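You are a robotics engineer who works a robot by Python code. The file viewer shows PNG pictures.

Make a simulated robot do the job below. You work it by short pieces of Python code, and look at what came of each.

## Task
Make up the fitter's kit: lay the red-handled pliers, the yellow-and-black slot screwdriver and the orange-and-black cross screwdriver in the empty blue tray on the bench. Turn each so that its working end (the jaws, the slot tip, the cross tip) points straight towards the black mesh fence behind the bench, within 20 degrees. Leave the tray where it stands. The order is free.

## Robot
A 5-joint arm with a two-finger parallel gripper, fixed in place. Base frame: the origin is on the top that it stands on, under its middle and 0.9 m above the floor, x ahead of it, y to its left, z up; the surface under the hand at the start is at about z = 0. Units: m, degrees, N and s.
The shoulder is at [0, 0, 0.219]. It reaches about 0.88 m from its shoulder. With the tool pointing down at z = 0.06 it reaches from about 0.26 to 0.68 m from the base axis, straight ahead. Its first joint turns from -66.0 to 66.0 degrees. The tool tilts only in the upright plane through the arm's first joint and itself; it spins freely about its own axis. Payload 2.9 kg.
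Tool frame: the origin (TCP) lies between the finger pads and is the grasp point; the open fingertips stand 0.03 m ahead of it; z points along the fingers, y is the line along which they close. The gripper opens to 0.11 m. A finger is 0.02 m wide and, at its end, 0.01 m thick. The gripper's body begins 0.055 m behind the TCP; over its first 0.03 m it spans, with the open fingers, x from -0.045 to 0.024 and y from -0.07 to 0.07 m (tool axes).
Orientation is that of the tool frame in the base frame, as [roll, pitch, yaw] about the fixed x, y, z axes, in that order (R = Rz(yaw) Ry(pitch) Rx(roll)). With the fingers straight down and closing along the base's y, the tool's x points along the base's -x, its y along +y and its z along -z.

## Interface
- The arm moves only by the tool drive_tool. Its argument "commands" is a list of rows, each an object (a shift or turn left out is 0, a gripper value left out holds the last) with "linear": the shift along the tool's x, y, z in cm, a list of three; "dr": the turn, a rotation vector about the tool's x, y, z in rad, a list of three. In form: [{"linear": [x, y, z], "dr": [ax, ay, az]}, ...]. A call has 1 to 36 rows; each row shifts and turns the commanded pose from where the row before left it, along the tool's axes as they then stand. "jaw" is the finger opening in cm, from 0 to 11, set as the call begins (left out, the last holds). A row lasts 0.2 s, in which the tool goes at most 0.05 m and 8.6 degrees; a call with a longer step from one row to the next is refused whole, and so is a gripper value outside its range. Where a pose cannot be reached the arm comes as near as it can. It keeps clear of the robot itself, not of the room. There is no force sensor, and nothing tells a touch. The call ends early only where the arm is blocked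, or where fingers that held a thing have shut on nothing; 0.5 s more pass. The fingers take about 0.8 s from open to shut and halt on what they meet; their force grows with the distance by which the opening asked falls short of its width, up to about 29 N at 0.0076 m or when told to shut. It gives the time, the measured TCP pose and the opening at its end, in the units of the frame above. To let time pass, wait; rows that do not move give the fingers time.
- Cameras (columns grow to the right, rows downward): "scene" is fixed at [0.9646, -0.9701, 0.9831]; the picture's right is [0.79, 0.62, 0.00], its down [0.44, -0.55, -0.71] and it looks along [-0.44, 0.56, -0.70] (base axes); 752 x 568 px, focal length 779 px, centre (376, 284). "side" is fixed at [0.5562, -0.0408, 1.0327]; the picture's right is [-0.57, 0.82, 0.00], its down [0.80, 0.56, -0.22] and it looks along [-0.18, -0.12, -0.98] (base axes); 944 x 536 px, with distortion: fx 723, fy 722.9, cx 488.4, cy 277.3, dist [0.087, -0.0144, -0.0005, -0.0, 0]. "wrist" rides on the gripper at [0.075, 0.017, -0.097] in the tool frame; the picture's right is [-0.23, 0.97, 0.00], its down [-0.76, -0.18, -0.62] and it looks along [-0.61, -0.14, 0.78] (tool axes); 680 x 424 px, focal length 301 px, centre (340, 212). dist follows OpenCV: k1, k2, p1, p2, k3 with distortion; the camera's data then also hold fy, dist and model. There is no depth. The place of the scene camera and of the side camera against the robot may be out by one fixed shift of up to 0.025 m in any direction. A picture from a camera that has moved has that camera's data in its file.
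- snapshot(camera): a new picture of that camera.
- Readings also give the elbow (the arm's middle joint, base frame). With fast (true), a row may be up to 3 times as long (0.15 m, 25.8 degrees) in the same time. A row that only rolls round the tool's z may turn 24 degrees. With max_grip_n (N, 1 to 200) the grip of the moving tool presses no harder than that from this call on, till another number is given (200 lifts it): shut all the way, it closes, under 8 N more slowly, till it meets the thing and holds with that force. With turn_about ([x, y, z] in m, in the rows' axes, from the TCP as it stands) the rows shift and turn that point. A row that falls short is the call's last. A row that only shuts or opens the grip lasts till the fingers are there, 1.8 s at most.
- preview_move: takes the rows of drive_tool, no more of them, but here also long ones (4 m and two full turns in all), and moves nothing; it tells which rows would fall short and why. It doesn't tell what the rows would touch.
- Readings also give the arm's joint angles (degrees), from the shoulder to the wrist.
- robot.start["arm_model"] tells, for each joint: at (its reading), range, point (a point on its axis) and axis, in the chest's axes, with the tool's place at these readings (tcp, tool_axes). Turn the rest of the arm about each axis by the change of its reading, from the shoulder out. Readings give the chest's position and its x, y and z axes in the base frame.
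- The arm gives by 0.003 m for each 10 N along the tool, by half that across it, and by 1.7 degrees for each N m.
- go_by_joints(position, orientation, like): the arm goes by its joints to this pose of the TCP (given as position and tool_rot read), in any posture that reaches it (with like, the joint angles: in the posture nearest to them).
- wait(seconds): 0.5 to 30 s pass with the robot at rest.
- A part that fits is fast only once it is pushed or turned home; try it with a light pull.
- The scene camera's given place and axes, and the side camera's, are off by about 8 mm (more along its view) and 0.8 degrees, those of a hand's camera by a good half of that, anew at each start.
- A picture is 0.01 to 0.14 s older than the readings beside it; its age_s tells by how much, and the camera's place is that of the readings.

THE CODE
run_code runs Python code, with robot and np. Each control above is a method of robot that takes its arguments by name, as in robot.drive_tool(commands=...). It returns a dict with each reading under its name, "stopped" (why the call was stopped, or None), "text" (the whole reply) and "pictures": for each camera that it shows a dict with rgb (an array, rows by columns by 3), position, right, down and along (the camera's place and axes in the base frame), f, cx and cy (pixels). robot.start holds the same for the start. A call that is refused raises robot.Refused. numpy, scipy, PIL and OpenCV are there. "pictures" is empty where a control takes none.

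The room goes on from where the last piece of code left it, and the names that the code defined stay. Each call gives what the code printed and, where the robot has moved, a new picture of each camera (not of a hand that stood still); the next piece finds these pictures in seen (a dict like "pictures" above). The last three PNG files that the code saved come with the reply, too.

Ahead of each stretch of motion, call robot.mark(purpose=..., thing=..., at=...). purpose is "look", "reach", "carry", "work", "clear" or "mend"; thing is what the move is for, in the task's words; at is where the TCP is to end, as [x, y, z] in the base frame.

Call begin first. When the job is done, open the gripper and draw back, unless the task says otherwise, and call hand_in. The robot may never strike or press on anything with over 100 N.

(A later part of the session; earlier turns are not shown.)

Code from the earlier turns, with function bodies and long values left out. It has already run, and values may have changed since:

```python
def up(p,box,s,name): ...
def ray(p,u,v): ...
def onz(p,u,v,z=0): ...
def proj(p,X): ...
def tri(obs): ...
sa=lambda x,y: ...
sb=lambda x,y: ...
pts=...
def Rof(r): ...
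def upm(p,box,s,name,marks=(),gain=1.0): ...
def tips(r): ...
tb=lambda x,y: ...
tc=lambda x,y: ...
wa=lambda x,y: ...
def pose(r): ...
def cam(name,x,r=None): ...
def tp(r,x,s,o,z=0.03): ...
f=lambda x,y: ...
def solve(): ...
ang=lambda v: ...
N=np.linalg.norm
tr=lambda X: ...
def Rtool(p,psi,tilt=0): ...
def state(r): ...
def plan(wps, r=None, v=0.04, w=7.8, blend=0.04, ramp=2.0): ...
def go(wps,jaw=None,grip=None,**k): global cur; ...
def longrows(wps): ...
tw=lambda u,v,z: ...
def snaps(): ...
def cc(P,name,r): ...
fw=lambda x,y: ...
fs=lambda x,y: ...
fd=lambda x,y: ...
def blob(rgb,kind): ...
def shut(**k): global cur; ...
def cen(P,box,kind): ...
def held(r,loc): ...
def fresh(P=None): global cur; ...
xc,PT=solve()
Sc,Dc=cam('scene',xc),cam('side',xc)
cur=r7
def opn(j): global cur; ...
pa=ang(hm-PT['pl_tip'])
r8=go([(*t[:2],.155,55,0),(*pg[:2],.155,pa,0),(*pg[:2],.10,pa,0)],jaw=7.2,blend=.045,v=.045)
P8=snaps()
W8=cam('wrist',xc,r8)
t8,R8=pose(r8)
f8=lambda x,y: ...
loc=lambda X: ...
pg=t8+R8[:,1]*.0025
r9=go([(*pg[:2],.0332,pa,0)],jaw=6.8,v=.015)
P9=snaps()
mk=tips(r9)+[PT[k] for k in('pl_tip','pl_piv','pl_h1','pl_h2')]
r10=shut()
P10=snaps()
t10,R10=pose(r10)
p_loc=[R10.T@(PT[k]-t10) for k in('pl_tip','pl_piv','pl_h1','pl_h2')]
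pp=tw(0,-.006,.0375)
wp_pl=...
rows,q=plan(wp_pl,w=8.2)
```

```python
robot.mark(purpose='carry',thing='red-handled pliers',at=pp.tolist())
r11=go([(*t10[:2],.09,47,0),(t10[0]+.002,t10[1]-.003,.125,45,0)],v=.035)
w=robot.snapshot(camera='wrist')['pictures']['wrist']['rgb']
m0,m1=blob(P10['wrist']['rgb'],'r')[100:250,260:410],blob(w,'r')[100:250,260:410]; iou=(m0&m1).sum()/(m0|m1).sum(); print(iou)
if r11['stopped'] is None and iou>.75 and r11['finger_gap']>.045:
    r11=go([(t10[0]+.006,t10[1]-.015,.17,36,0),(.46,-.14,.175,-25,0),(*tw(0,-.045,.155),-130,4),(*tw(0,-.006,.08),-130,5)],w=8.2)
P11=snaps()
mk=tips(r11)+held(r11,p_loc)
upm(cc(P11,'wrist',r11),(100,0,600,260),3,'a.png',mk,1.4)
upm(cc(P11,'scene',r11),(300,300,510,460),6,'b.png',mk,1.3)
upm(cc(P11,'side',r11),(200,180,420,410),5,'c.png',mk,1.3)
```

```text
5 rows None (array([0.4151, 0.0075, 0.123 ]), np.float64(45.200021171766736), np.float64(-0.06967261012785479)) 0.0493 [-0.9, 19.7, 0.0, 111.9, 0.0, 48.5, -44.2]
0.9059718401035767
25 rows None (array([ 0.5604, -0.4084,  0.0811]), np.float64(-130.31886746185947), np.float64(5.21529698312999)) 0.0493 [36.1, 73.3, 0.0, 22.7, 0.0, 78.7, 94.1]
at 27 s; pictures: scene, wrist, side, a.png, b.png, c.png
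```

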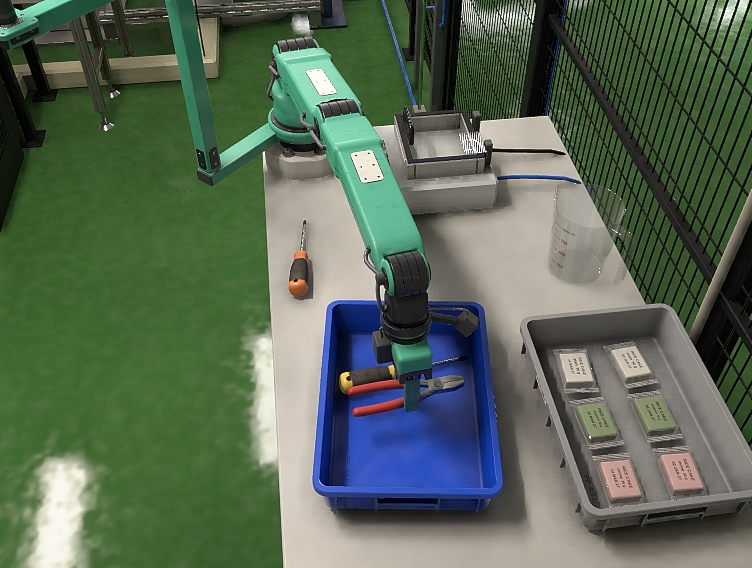

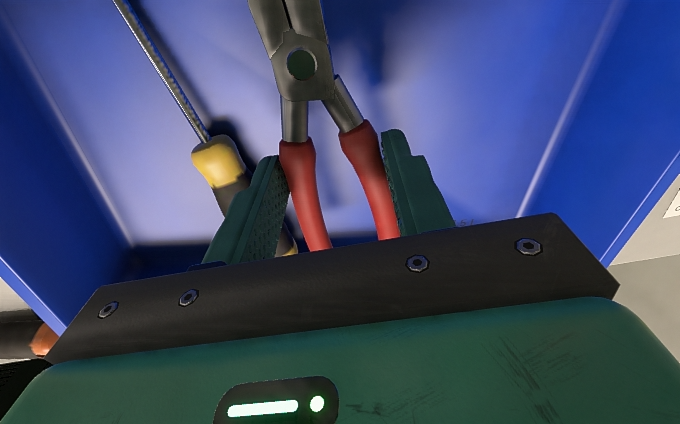

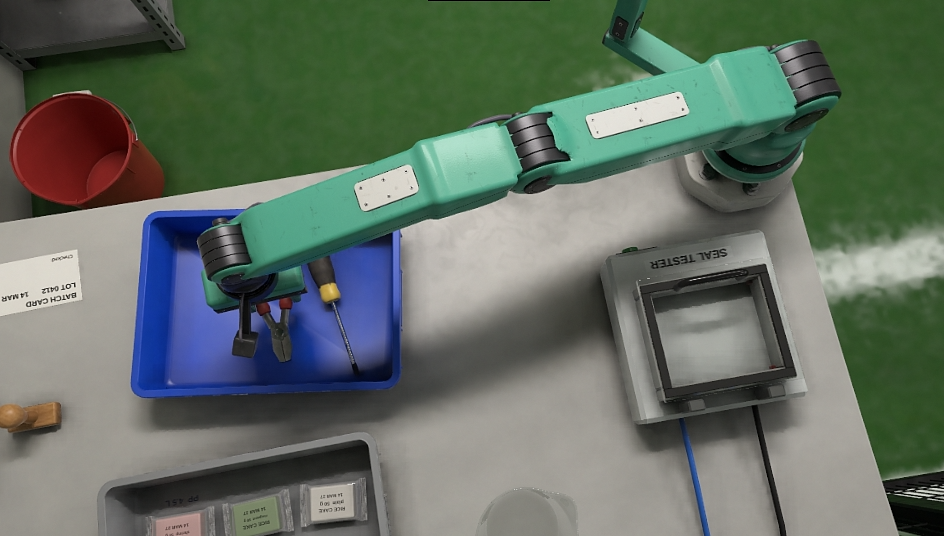

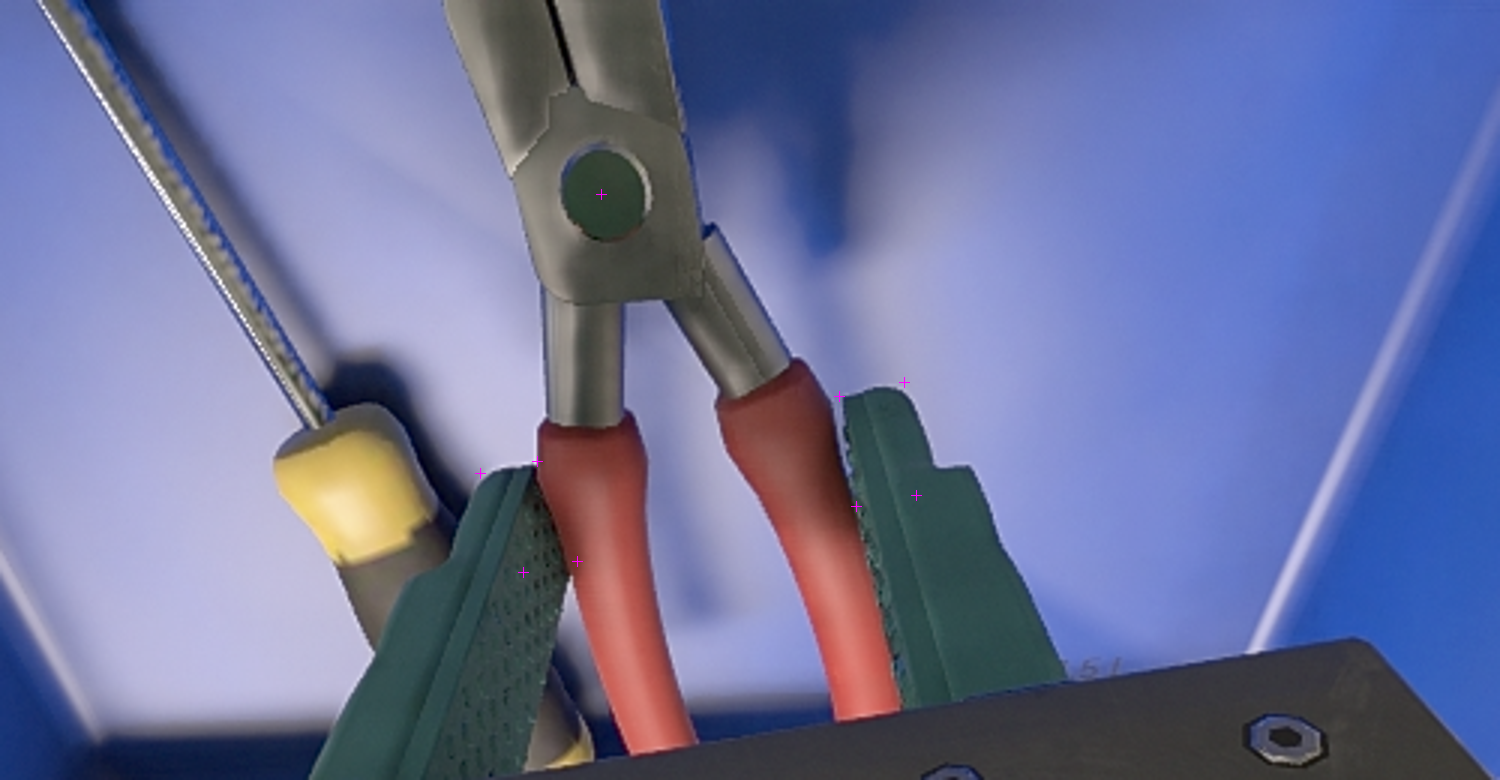

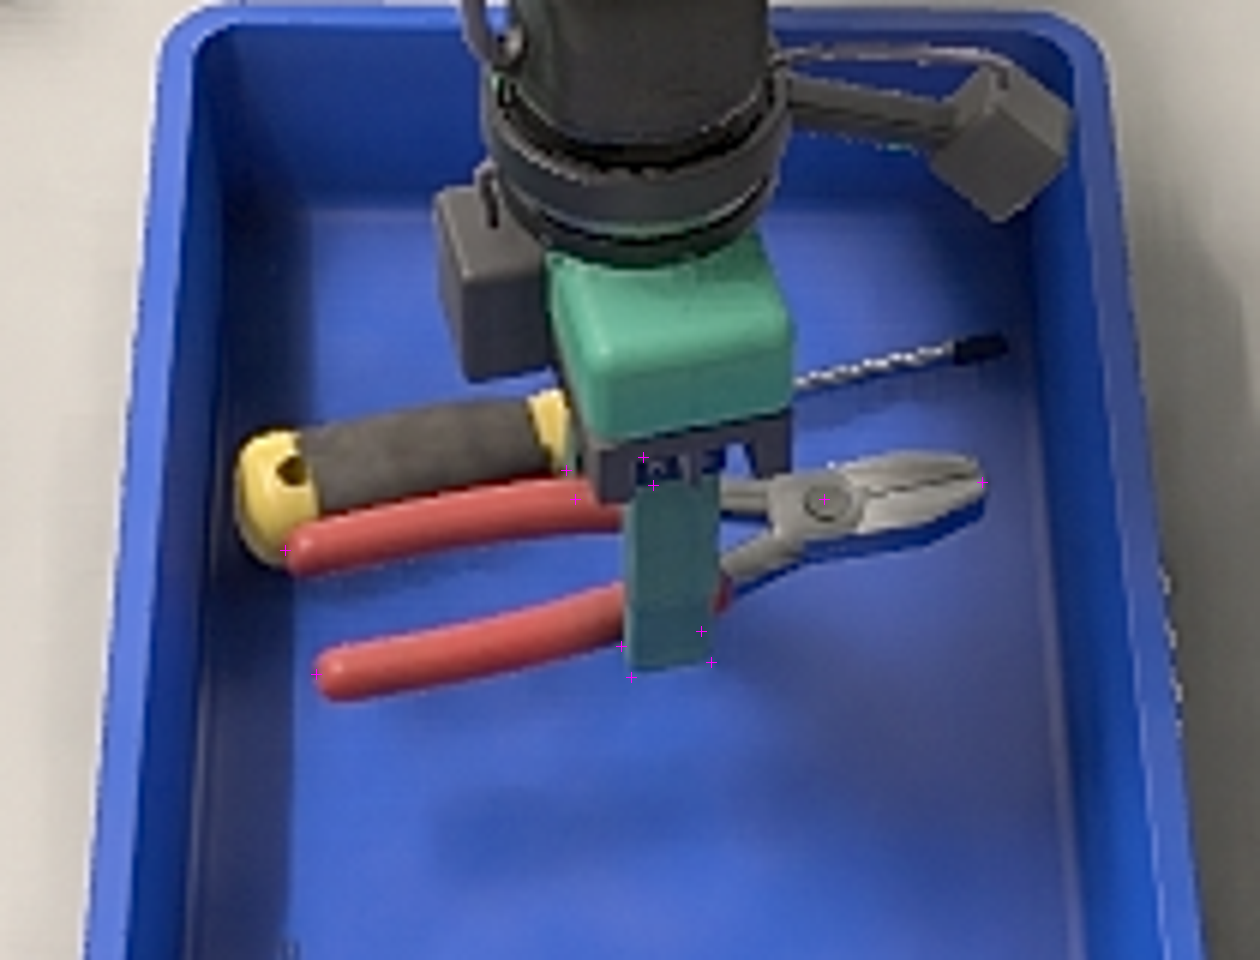

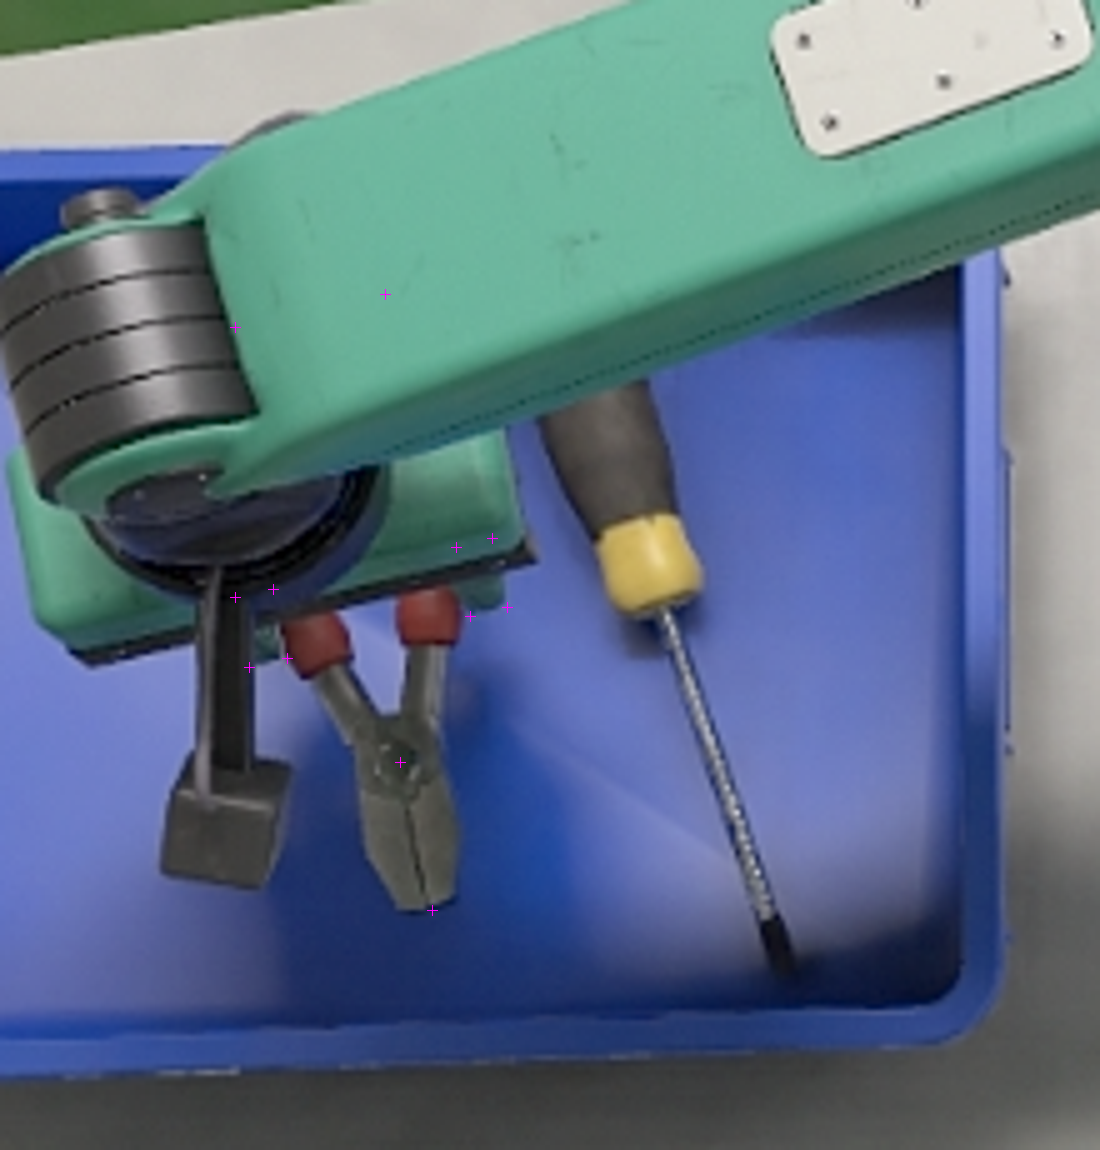

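```python
print([tr(X) for X in held(r11,p_loc)])
t,psi,tl=state(cur)
robot.mark(purpose='carry',thing='red-handled pliers',at=[float(t[0]),float(t[1]),.038])
r12=go([(*t[:2],.038,psi,4.6)],v=.013)
P12=snaps()
upm(cc(P12,'scene',r12),(300,300,510,460),6,'b.png',tips(r12)+held(r12,p_loc),1.3)
o_end=onz(Dc,*fd(146,184),.019); o_tip=PT['or_tip']; oa=ang(o_tip-o_end); od=np.array([np.cos(np.radians(oa)),np.sin(np.radians(oa)),0]); og=o_end+od*.056
print(o_end,oa,N(o_tip-o_end),N(PT['or_neck']-o_end),og)
upm(cc(P8,'side',r8),(435,150,600,205),8,'a.png',[o_end,o_tip,og,PT['or_neck']],1.2)
```

```text
[array([ 0.0863, -0.0216,  0.0588]), array([ 0.0466, -0.013 ,  0.0624]), array([-0.0865, -0.0026,  0.0533]), array([-0.0774,  0.0371,  0.0572])]
5 rows None (array([ 0.5602, -0.4064,  0.0394]), np.float64(-130.20186658240925), np.float64(4.801634556180764)) 0.0493 [36.0, 75.7, 0.0, 25.3, 0.0, 74.3, 94.2]
[ 0.2707 -0.3265  0.019 ] 127.9905853528589 0.20399580302442477 0.10183172498920472 [ 0.2362 -0.2823  0.019 ]
at 28 s; pictures: scene, wrist, side, b.png, a.png
```

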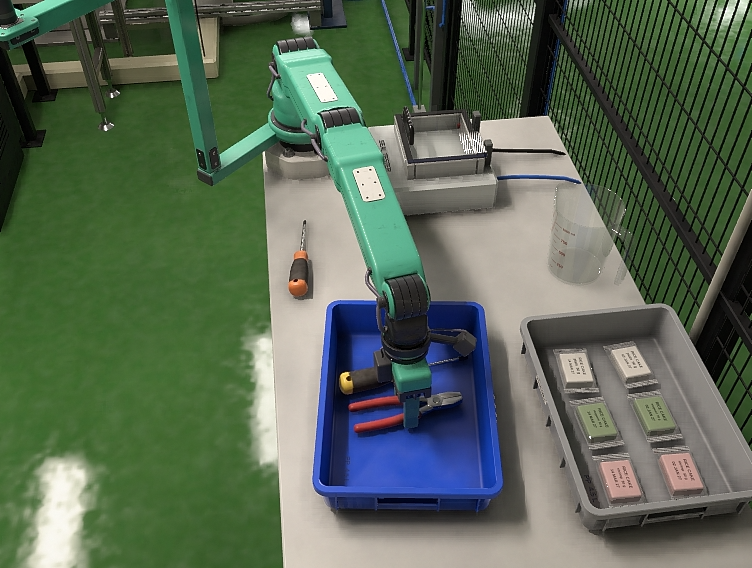

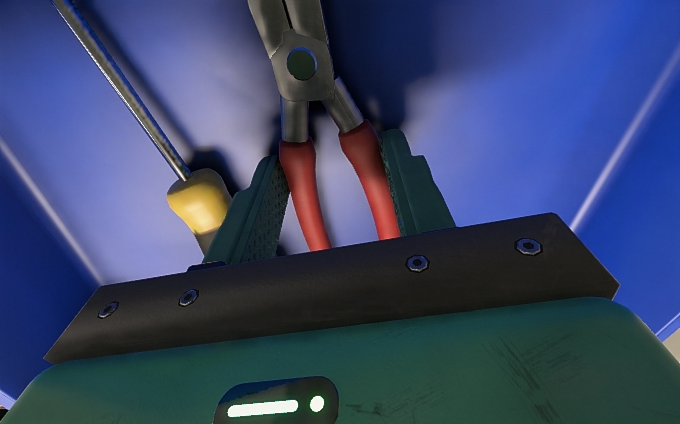

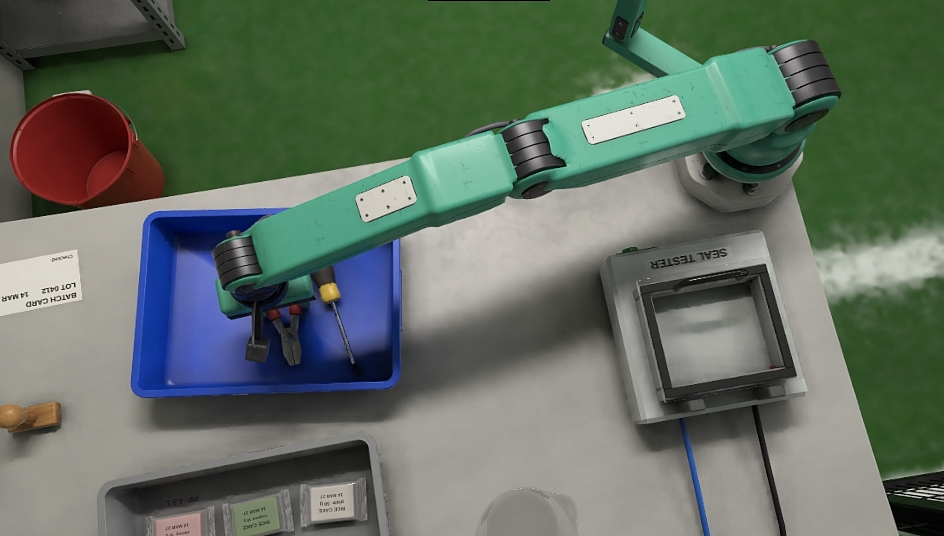

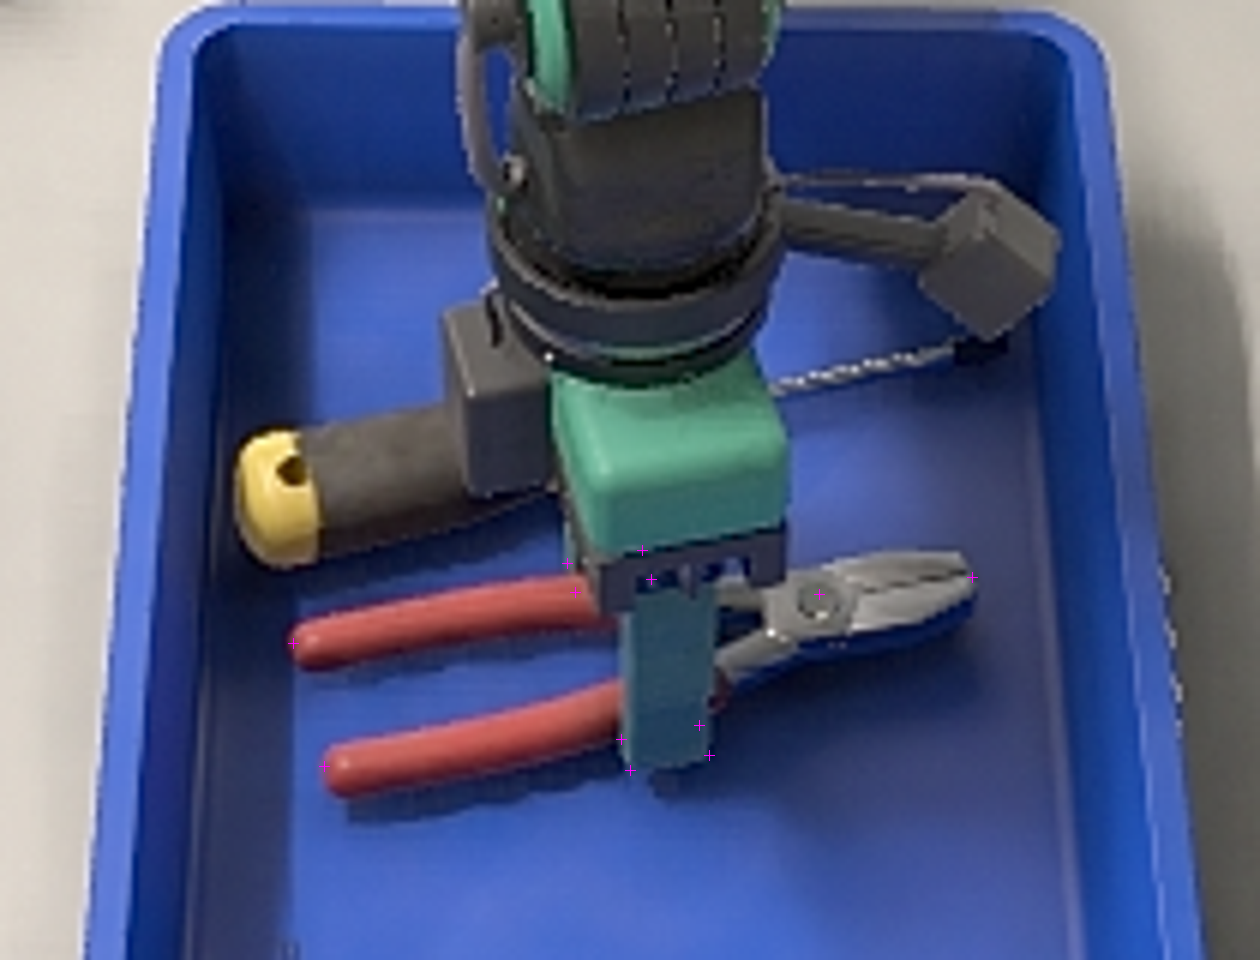

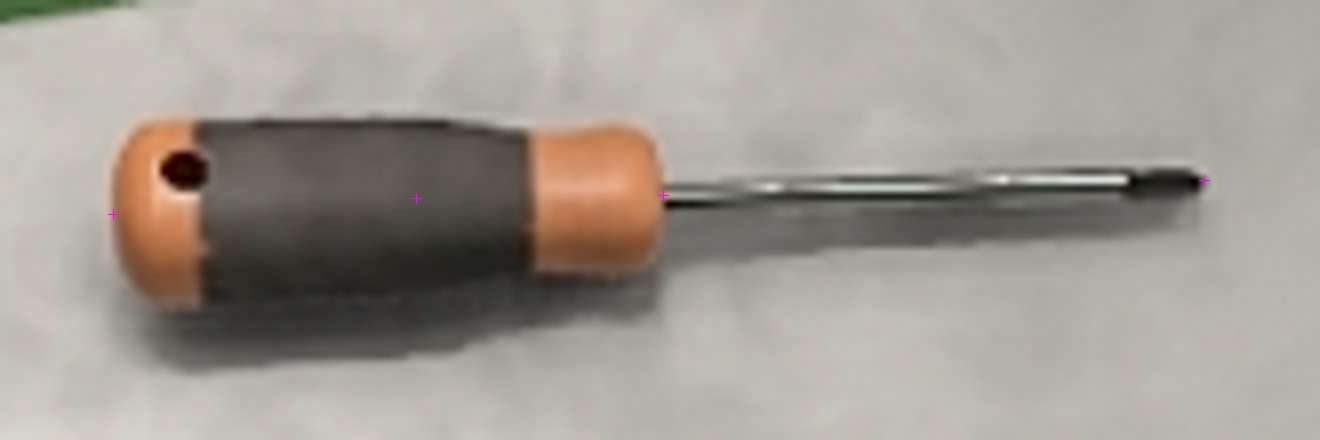

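```python
t,psi,tl=state(cur)
robot.mark(purpose='clear',thing='red-handled pliers',at=t.tolist())
opn(6.5)
assert cur['stopped'] is None and cur['finger_gap']>.06
t,psi,tl=state(cur); og=o_end+od*.053
wps=[(*t[:2],.085,psi,5.5),(*tw(-.01,-.05,.15),-122,4),(*og[:2],.15,oa-180,0),(*og[:2],.085,oa-180,0)]
print(robot.preview_move(commands=plan(wps)[0])['text'])
robot.mark(purpose='reach',thing='orange-and-black cross screwdriver',at=[float(og[0]),float(og[1]),.035])
r13=go(wps,jaw=7.0)
P13=snaps()
mk=tips(r13)+[o_end,o_tip,og,PT['or_neck'],PT['or_hole']]
upm(cc(P13,'wrist',r13),(170,0,510,260),4,'a.png',mk+[X*[1,1,0]+[0,0,.005] for X in tips(r13)],1.3)
upm(cc(P13,'side',r13),(230,180,420,410),5,'c.png',(),1.3)
upm(cc(P13,'scene',r13),(300,290,510,450),6,'b.png',(),1.3)
```

```text
open None (array([ 0.5606, -0.4066,  0.0399]), np.float64(-130.11080056575022), np.float64(4.310415339528333)) 0.0653
every row is in reach
15 rows None (array([ 0.2378, -0.2874,  0.085 ]), np.float64(-52.099999999999994), np.float64(2.087684914584651e-16)) 0.0705 [50.3, 18.6, 0.0, 122.1, 0.0, 39.3, 1.7]
at 32 s; pictures: scene, wrist, side, a.png, c.png, b.png
```

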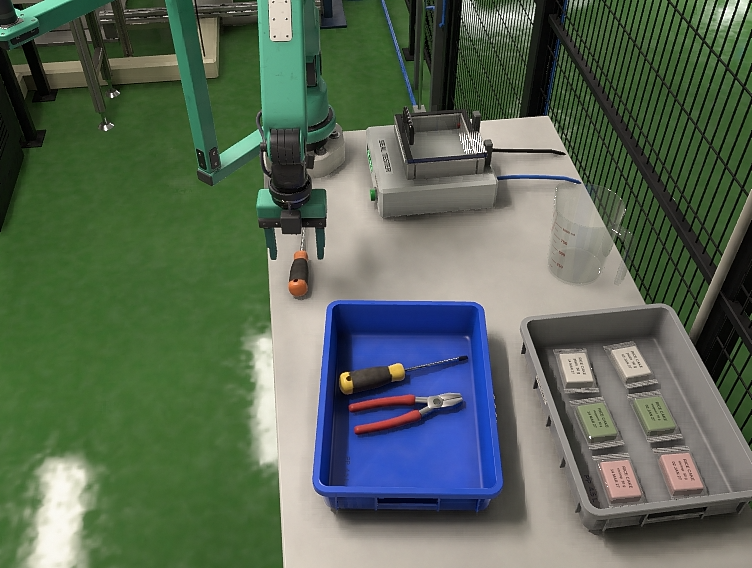

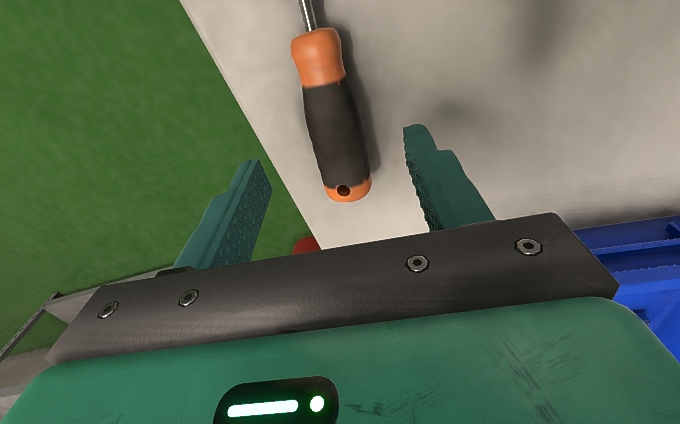

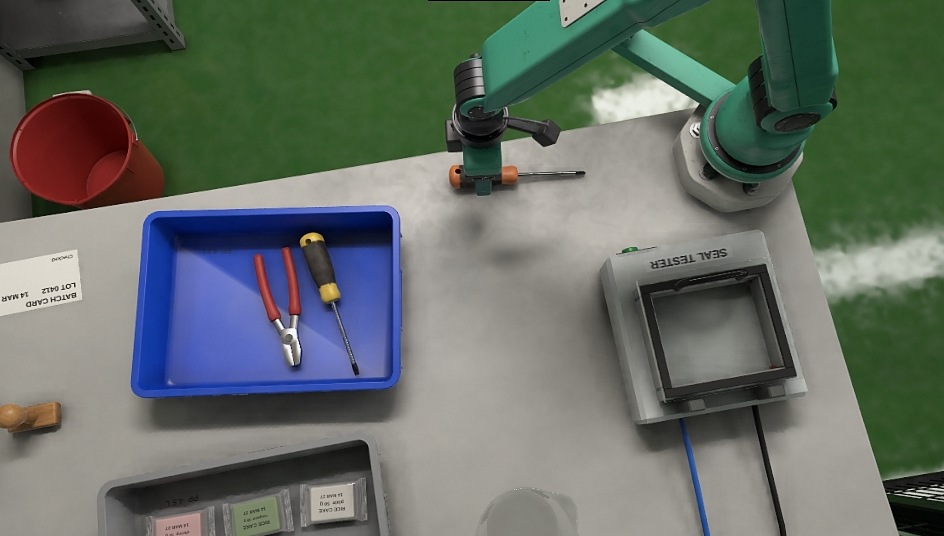

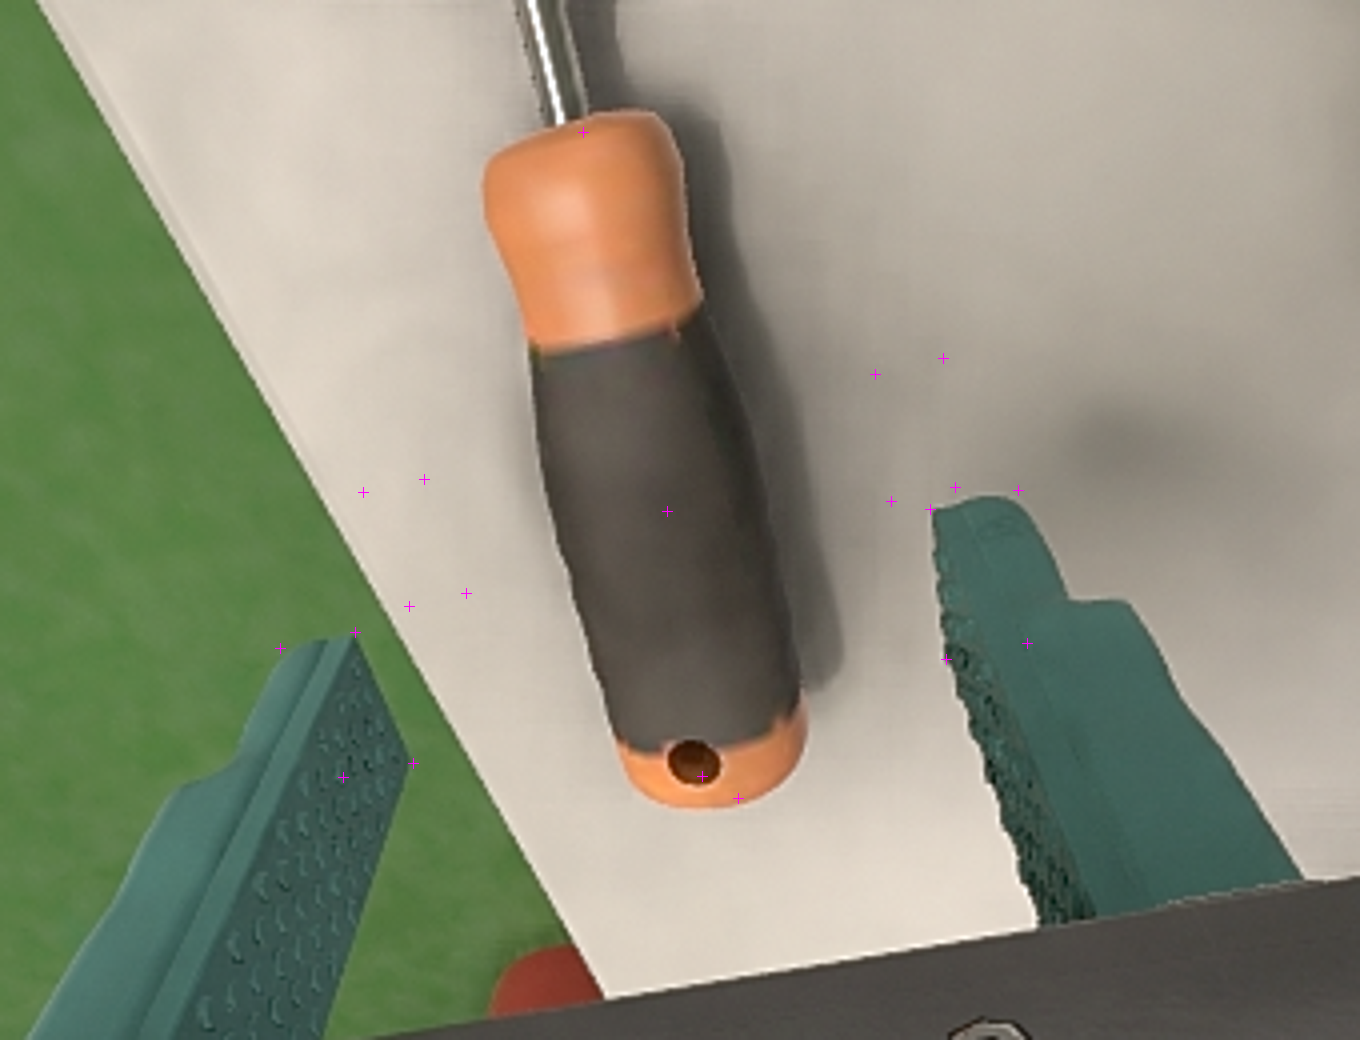

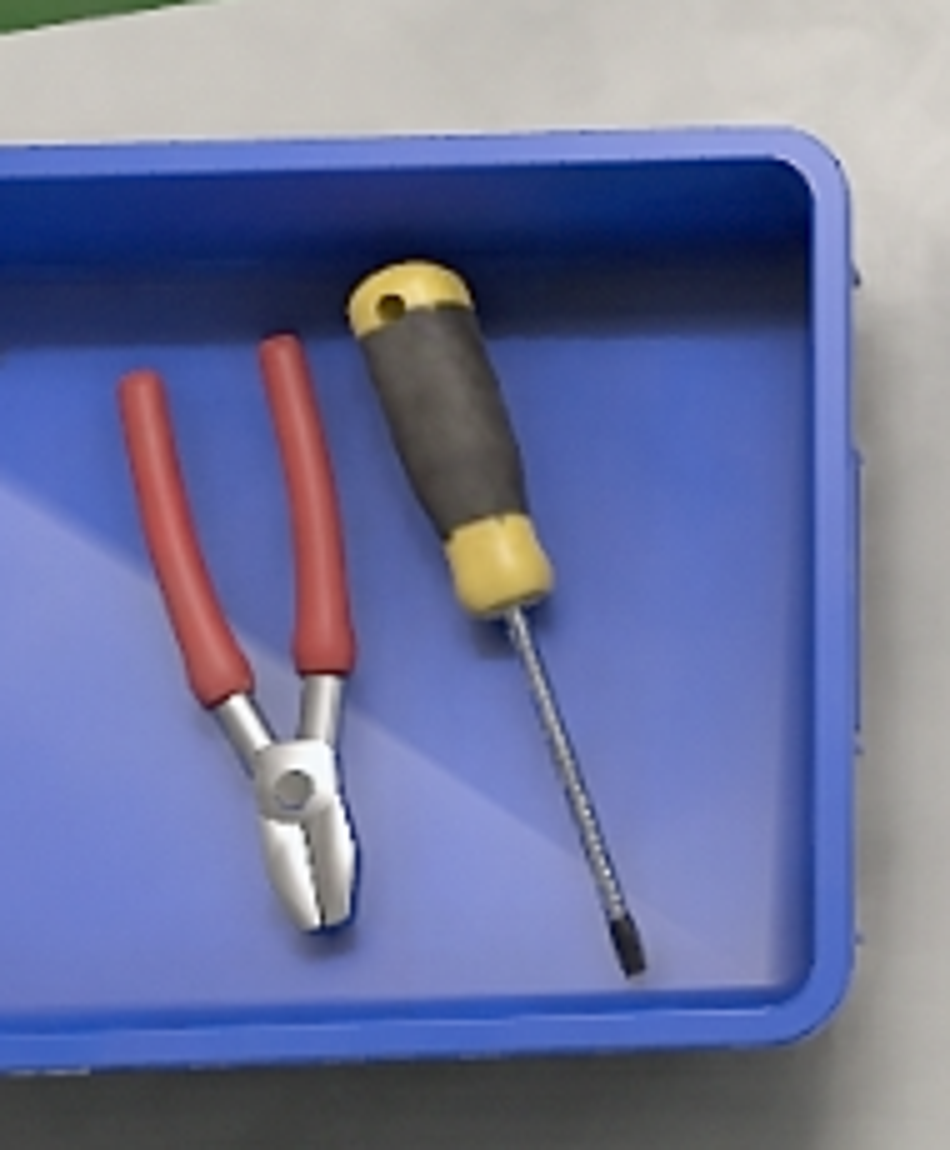

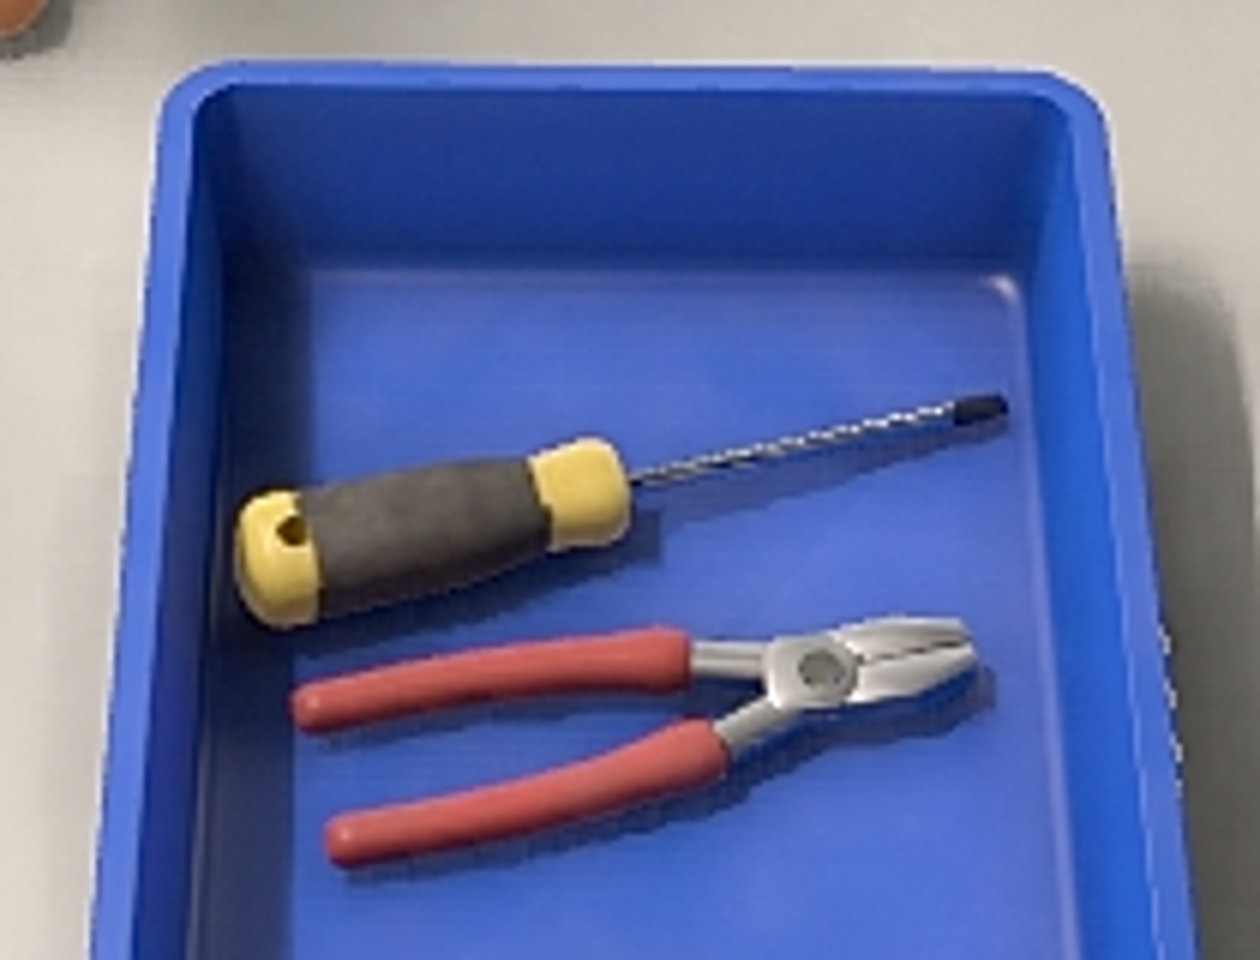

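```python
W13=cam('wrist',xc,r13)
c=(onz(W13,*fw(556,535),.017)+onz(W13,*fw(764,495),.017))/2; print(c,og)
og2=(c+og)/2
robot.mark(purpose='reach',thing='orange-and-black cross screwdriver',at=[float(og2[0]),float(og2[1]),.035])
r14=go([(*og2[:2],.035,oa-180,0)],v=.012)
P14=snaps()
mk=tips(r14)+[o_end,o_tip,og,PT['or_neck'],PT['or_hole']]
upm(cc(P14,'wrist',r14),(170,0,510,260),4,'a.png',mk,1.3)
```

```text
[ 0.2375 -0.2864  0.017 ] [ 0.238  -0.2847  0.019 ]
6 rows None (array([ 0.2385, -0.2827,  0.0328]), np.float64(-52.099999999999994), np.float64(2.7580141128583037e-16)) 0.0705 [50.0, 25.4, 0.0, 124.0, 0.0, 30.5, 2.1]
at 34 s; pictures: scene, wrist, side, a.png
```

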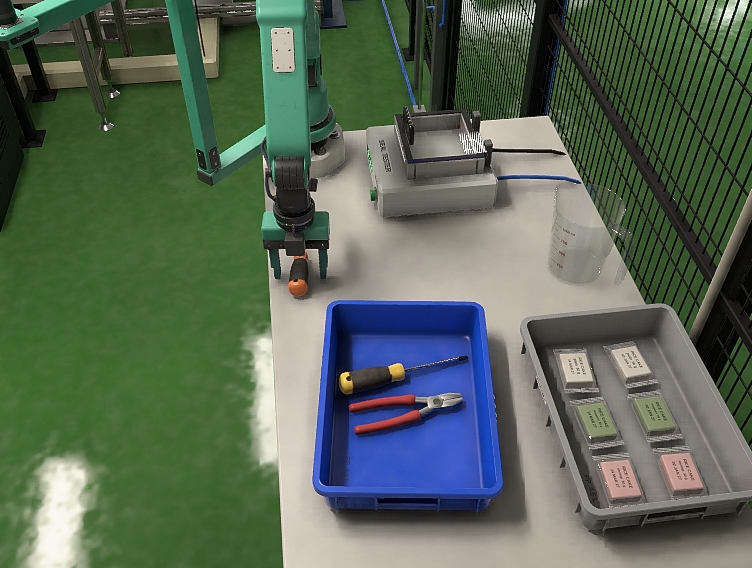

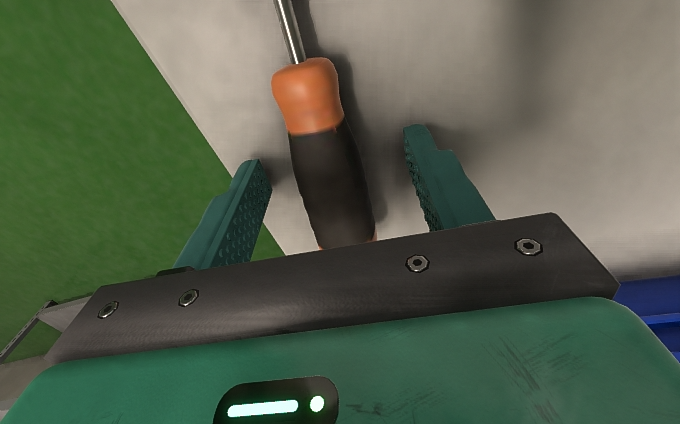

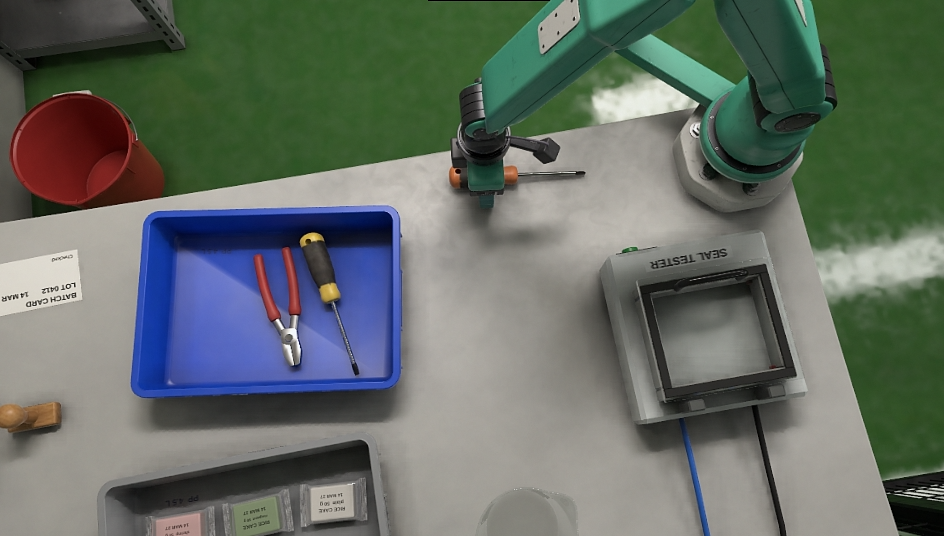

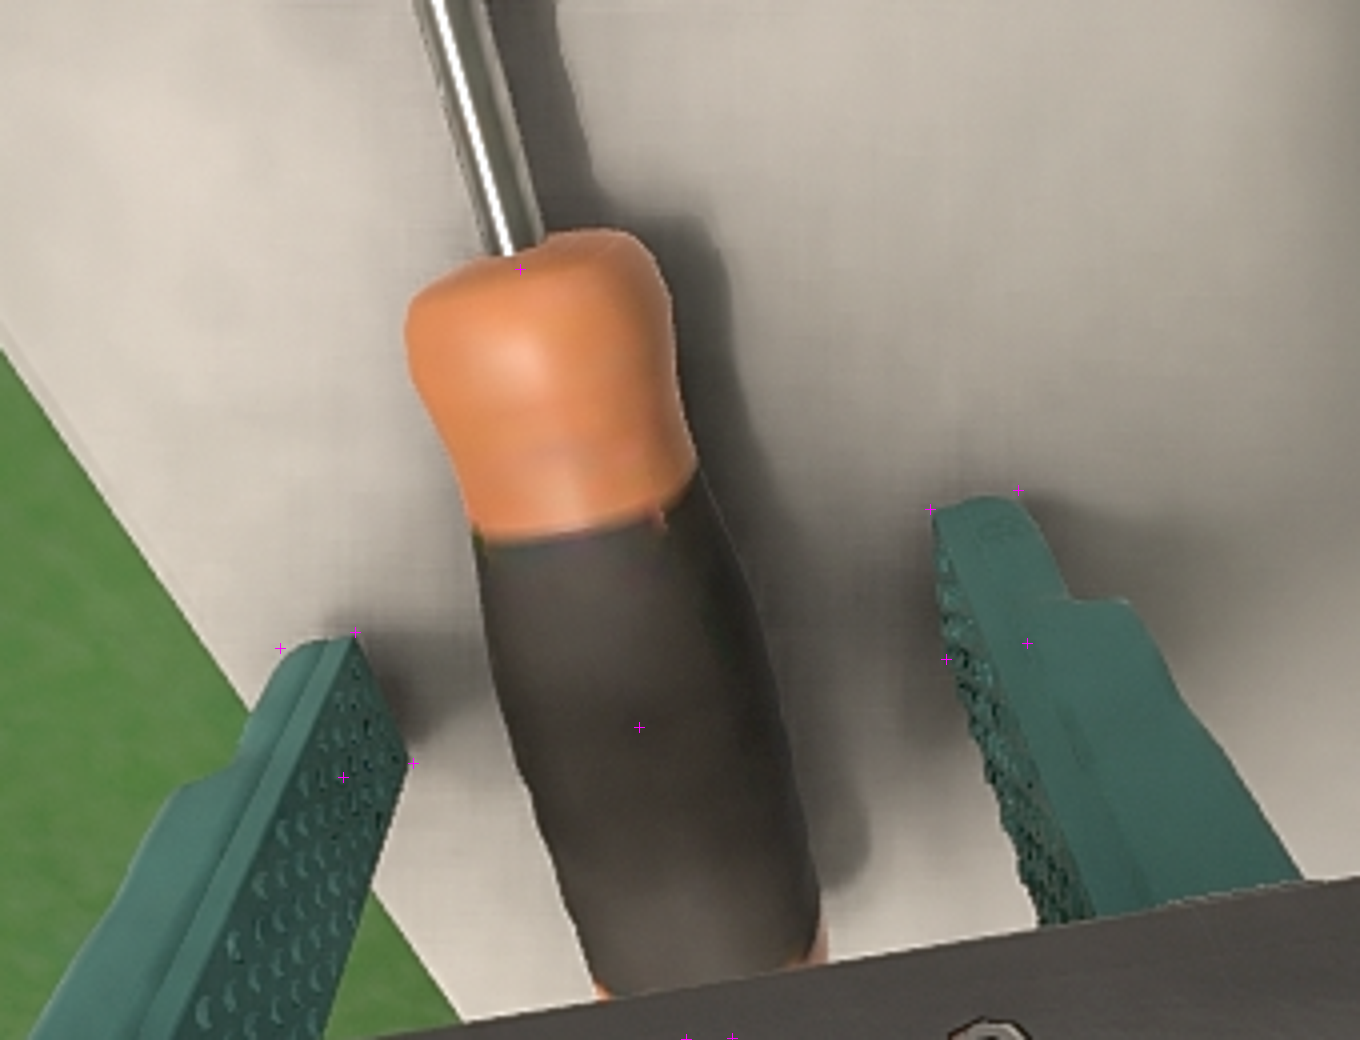

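```python
r15=shut(); P15=snaps()
t15,R15=pose(r15)
W14=cam('wrist',xc,r14); t14,R14=pose(r14)
for uv in[(1130,602),(1185,705),(1305,875)]:
    o,d=ray(W14,*fw(*uv)); o=R14.T@(o-t14); d=R14.T@d; X=o+d*(.01-o[0])/d[0]; print('finger',X[1]-r14['finger_gap']/2,X[2])
fe=lambda x,y:(230+x/5,180+y/5)
for uv in[(474,300),(500,390),(522,460),(528,515),(553,580)]: print('yellow edge',tr(onz(Dc,*fe(*uv),.02)))
mk=tips(r15)+[o_end,o_tip,og,PT['or_neck'],PT['or_hole']]
upm(cc(P15,'wrist',r15),(170,0,510,260),4,'a.png',mk,1.3)
upm(cc(P15,'side',r15),(435,150,600,205),8,'b.png',[o_end,o_tip,og,PT['or_neck']],1.2)
o_loc=[R15.T@(X-t15) for X in(o_tip,PT['or_neck'],o_end)]; print(o_loc)
```

```text
shut None (array([ 0.2384, -0.2827,  0.0326]), np.float64(-51.600000002445384), np.float64(0.0030378528377665586)) 0.0325
finger 0.013947957326786012 0.000588905430500497
finger 0.01319237464340605 -0.017559352618163174
finger 0.014009701311840143 -0.03975470674186306
yellow edge [-0.0923 -0.0608  0.02  ]
yellow edge [-0.0652 -0.0686  0.02  ]
yellow edge [-0.0443 -0.0751  0.02  ]
yellow edge [-0.0281 -0.077   0.02  ]
yellow edge [-0.009  -0.0842  0.02  ]
[array([ 0.1492, -0.0005,  0.0267]), array([ 0.0475, -0.0001,  0.0159]), array([-0.0543, -0.0019,  0.0136])]
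at 35 s; pictures: scene, wrist, side, a.png, b.png
```

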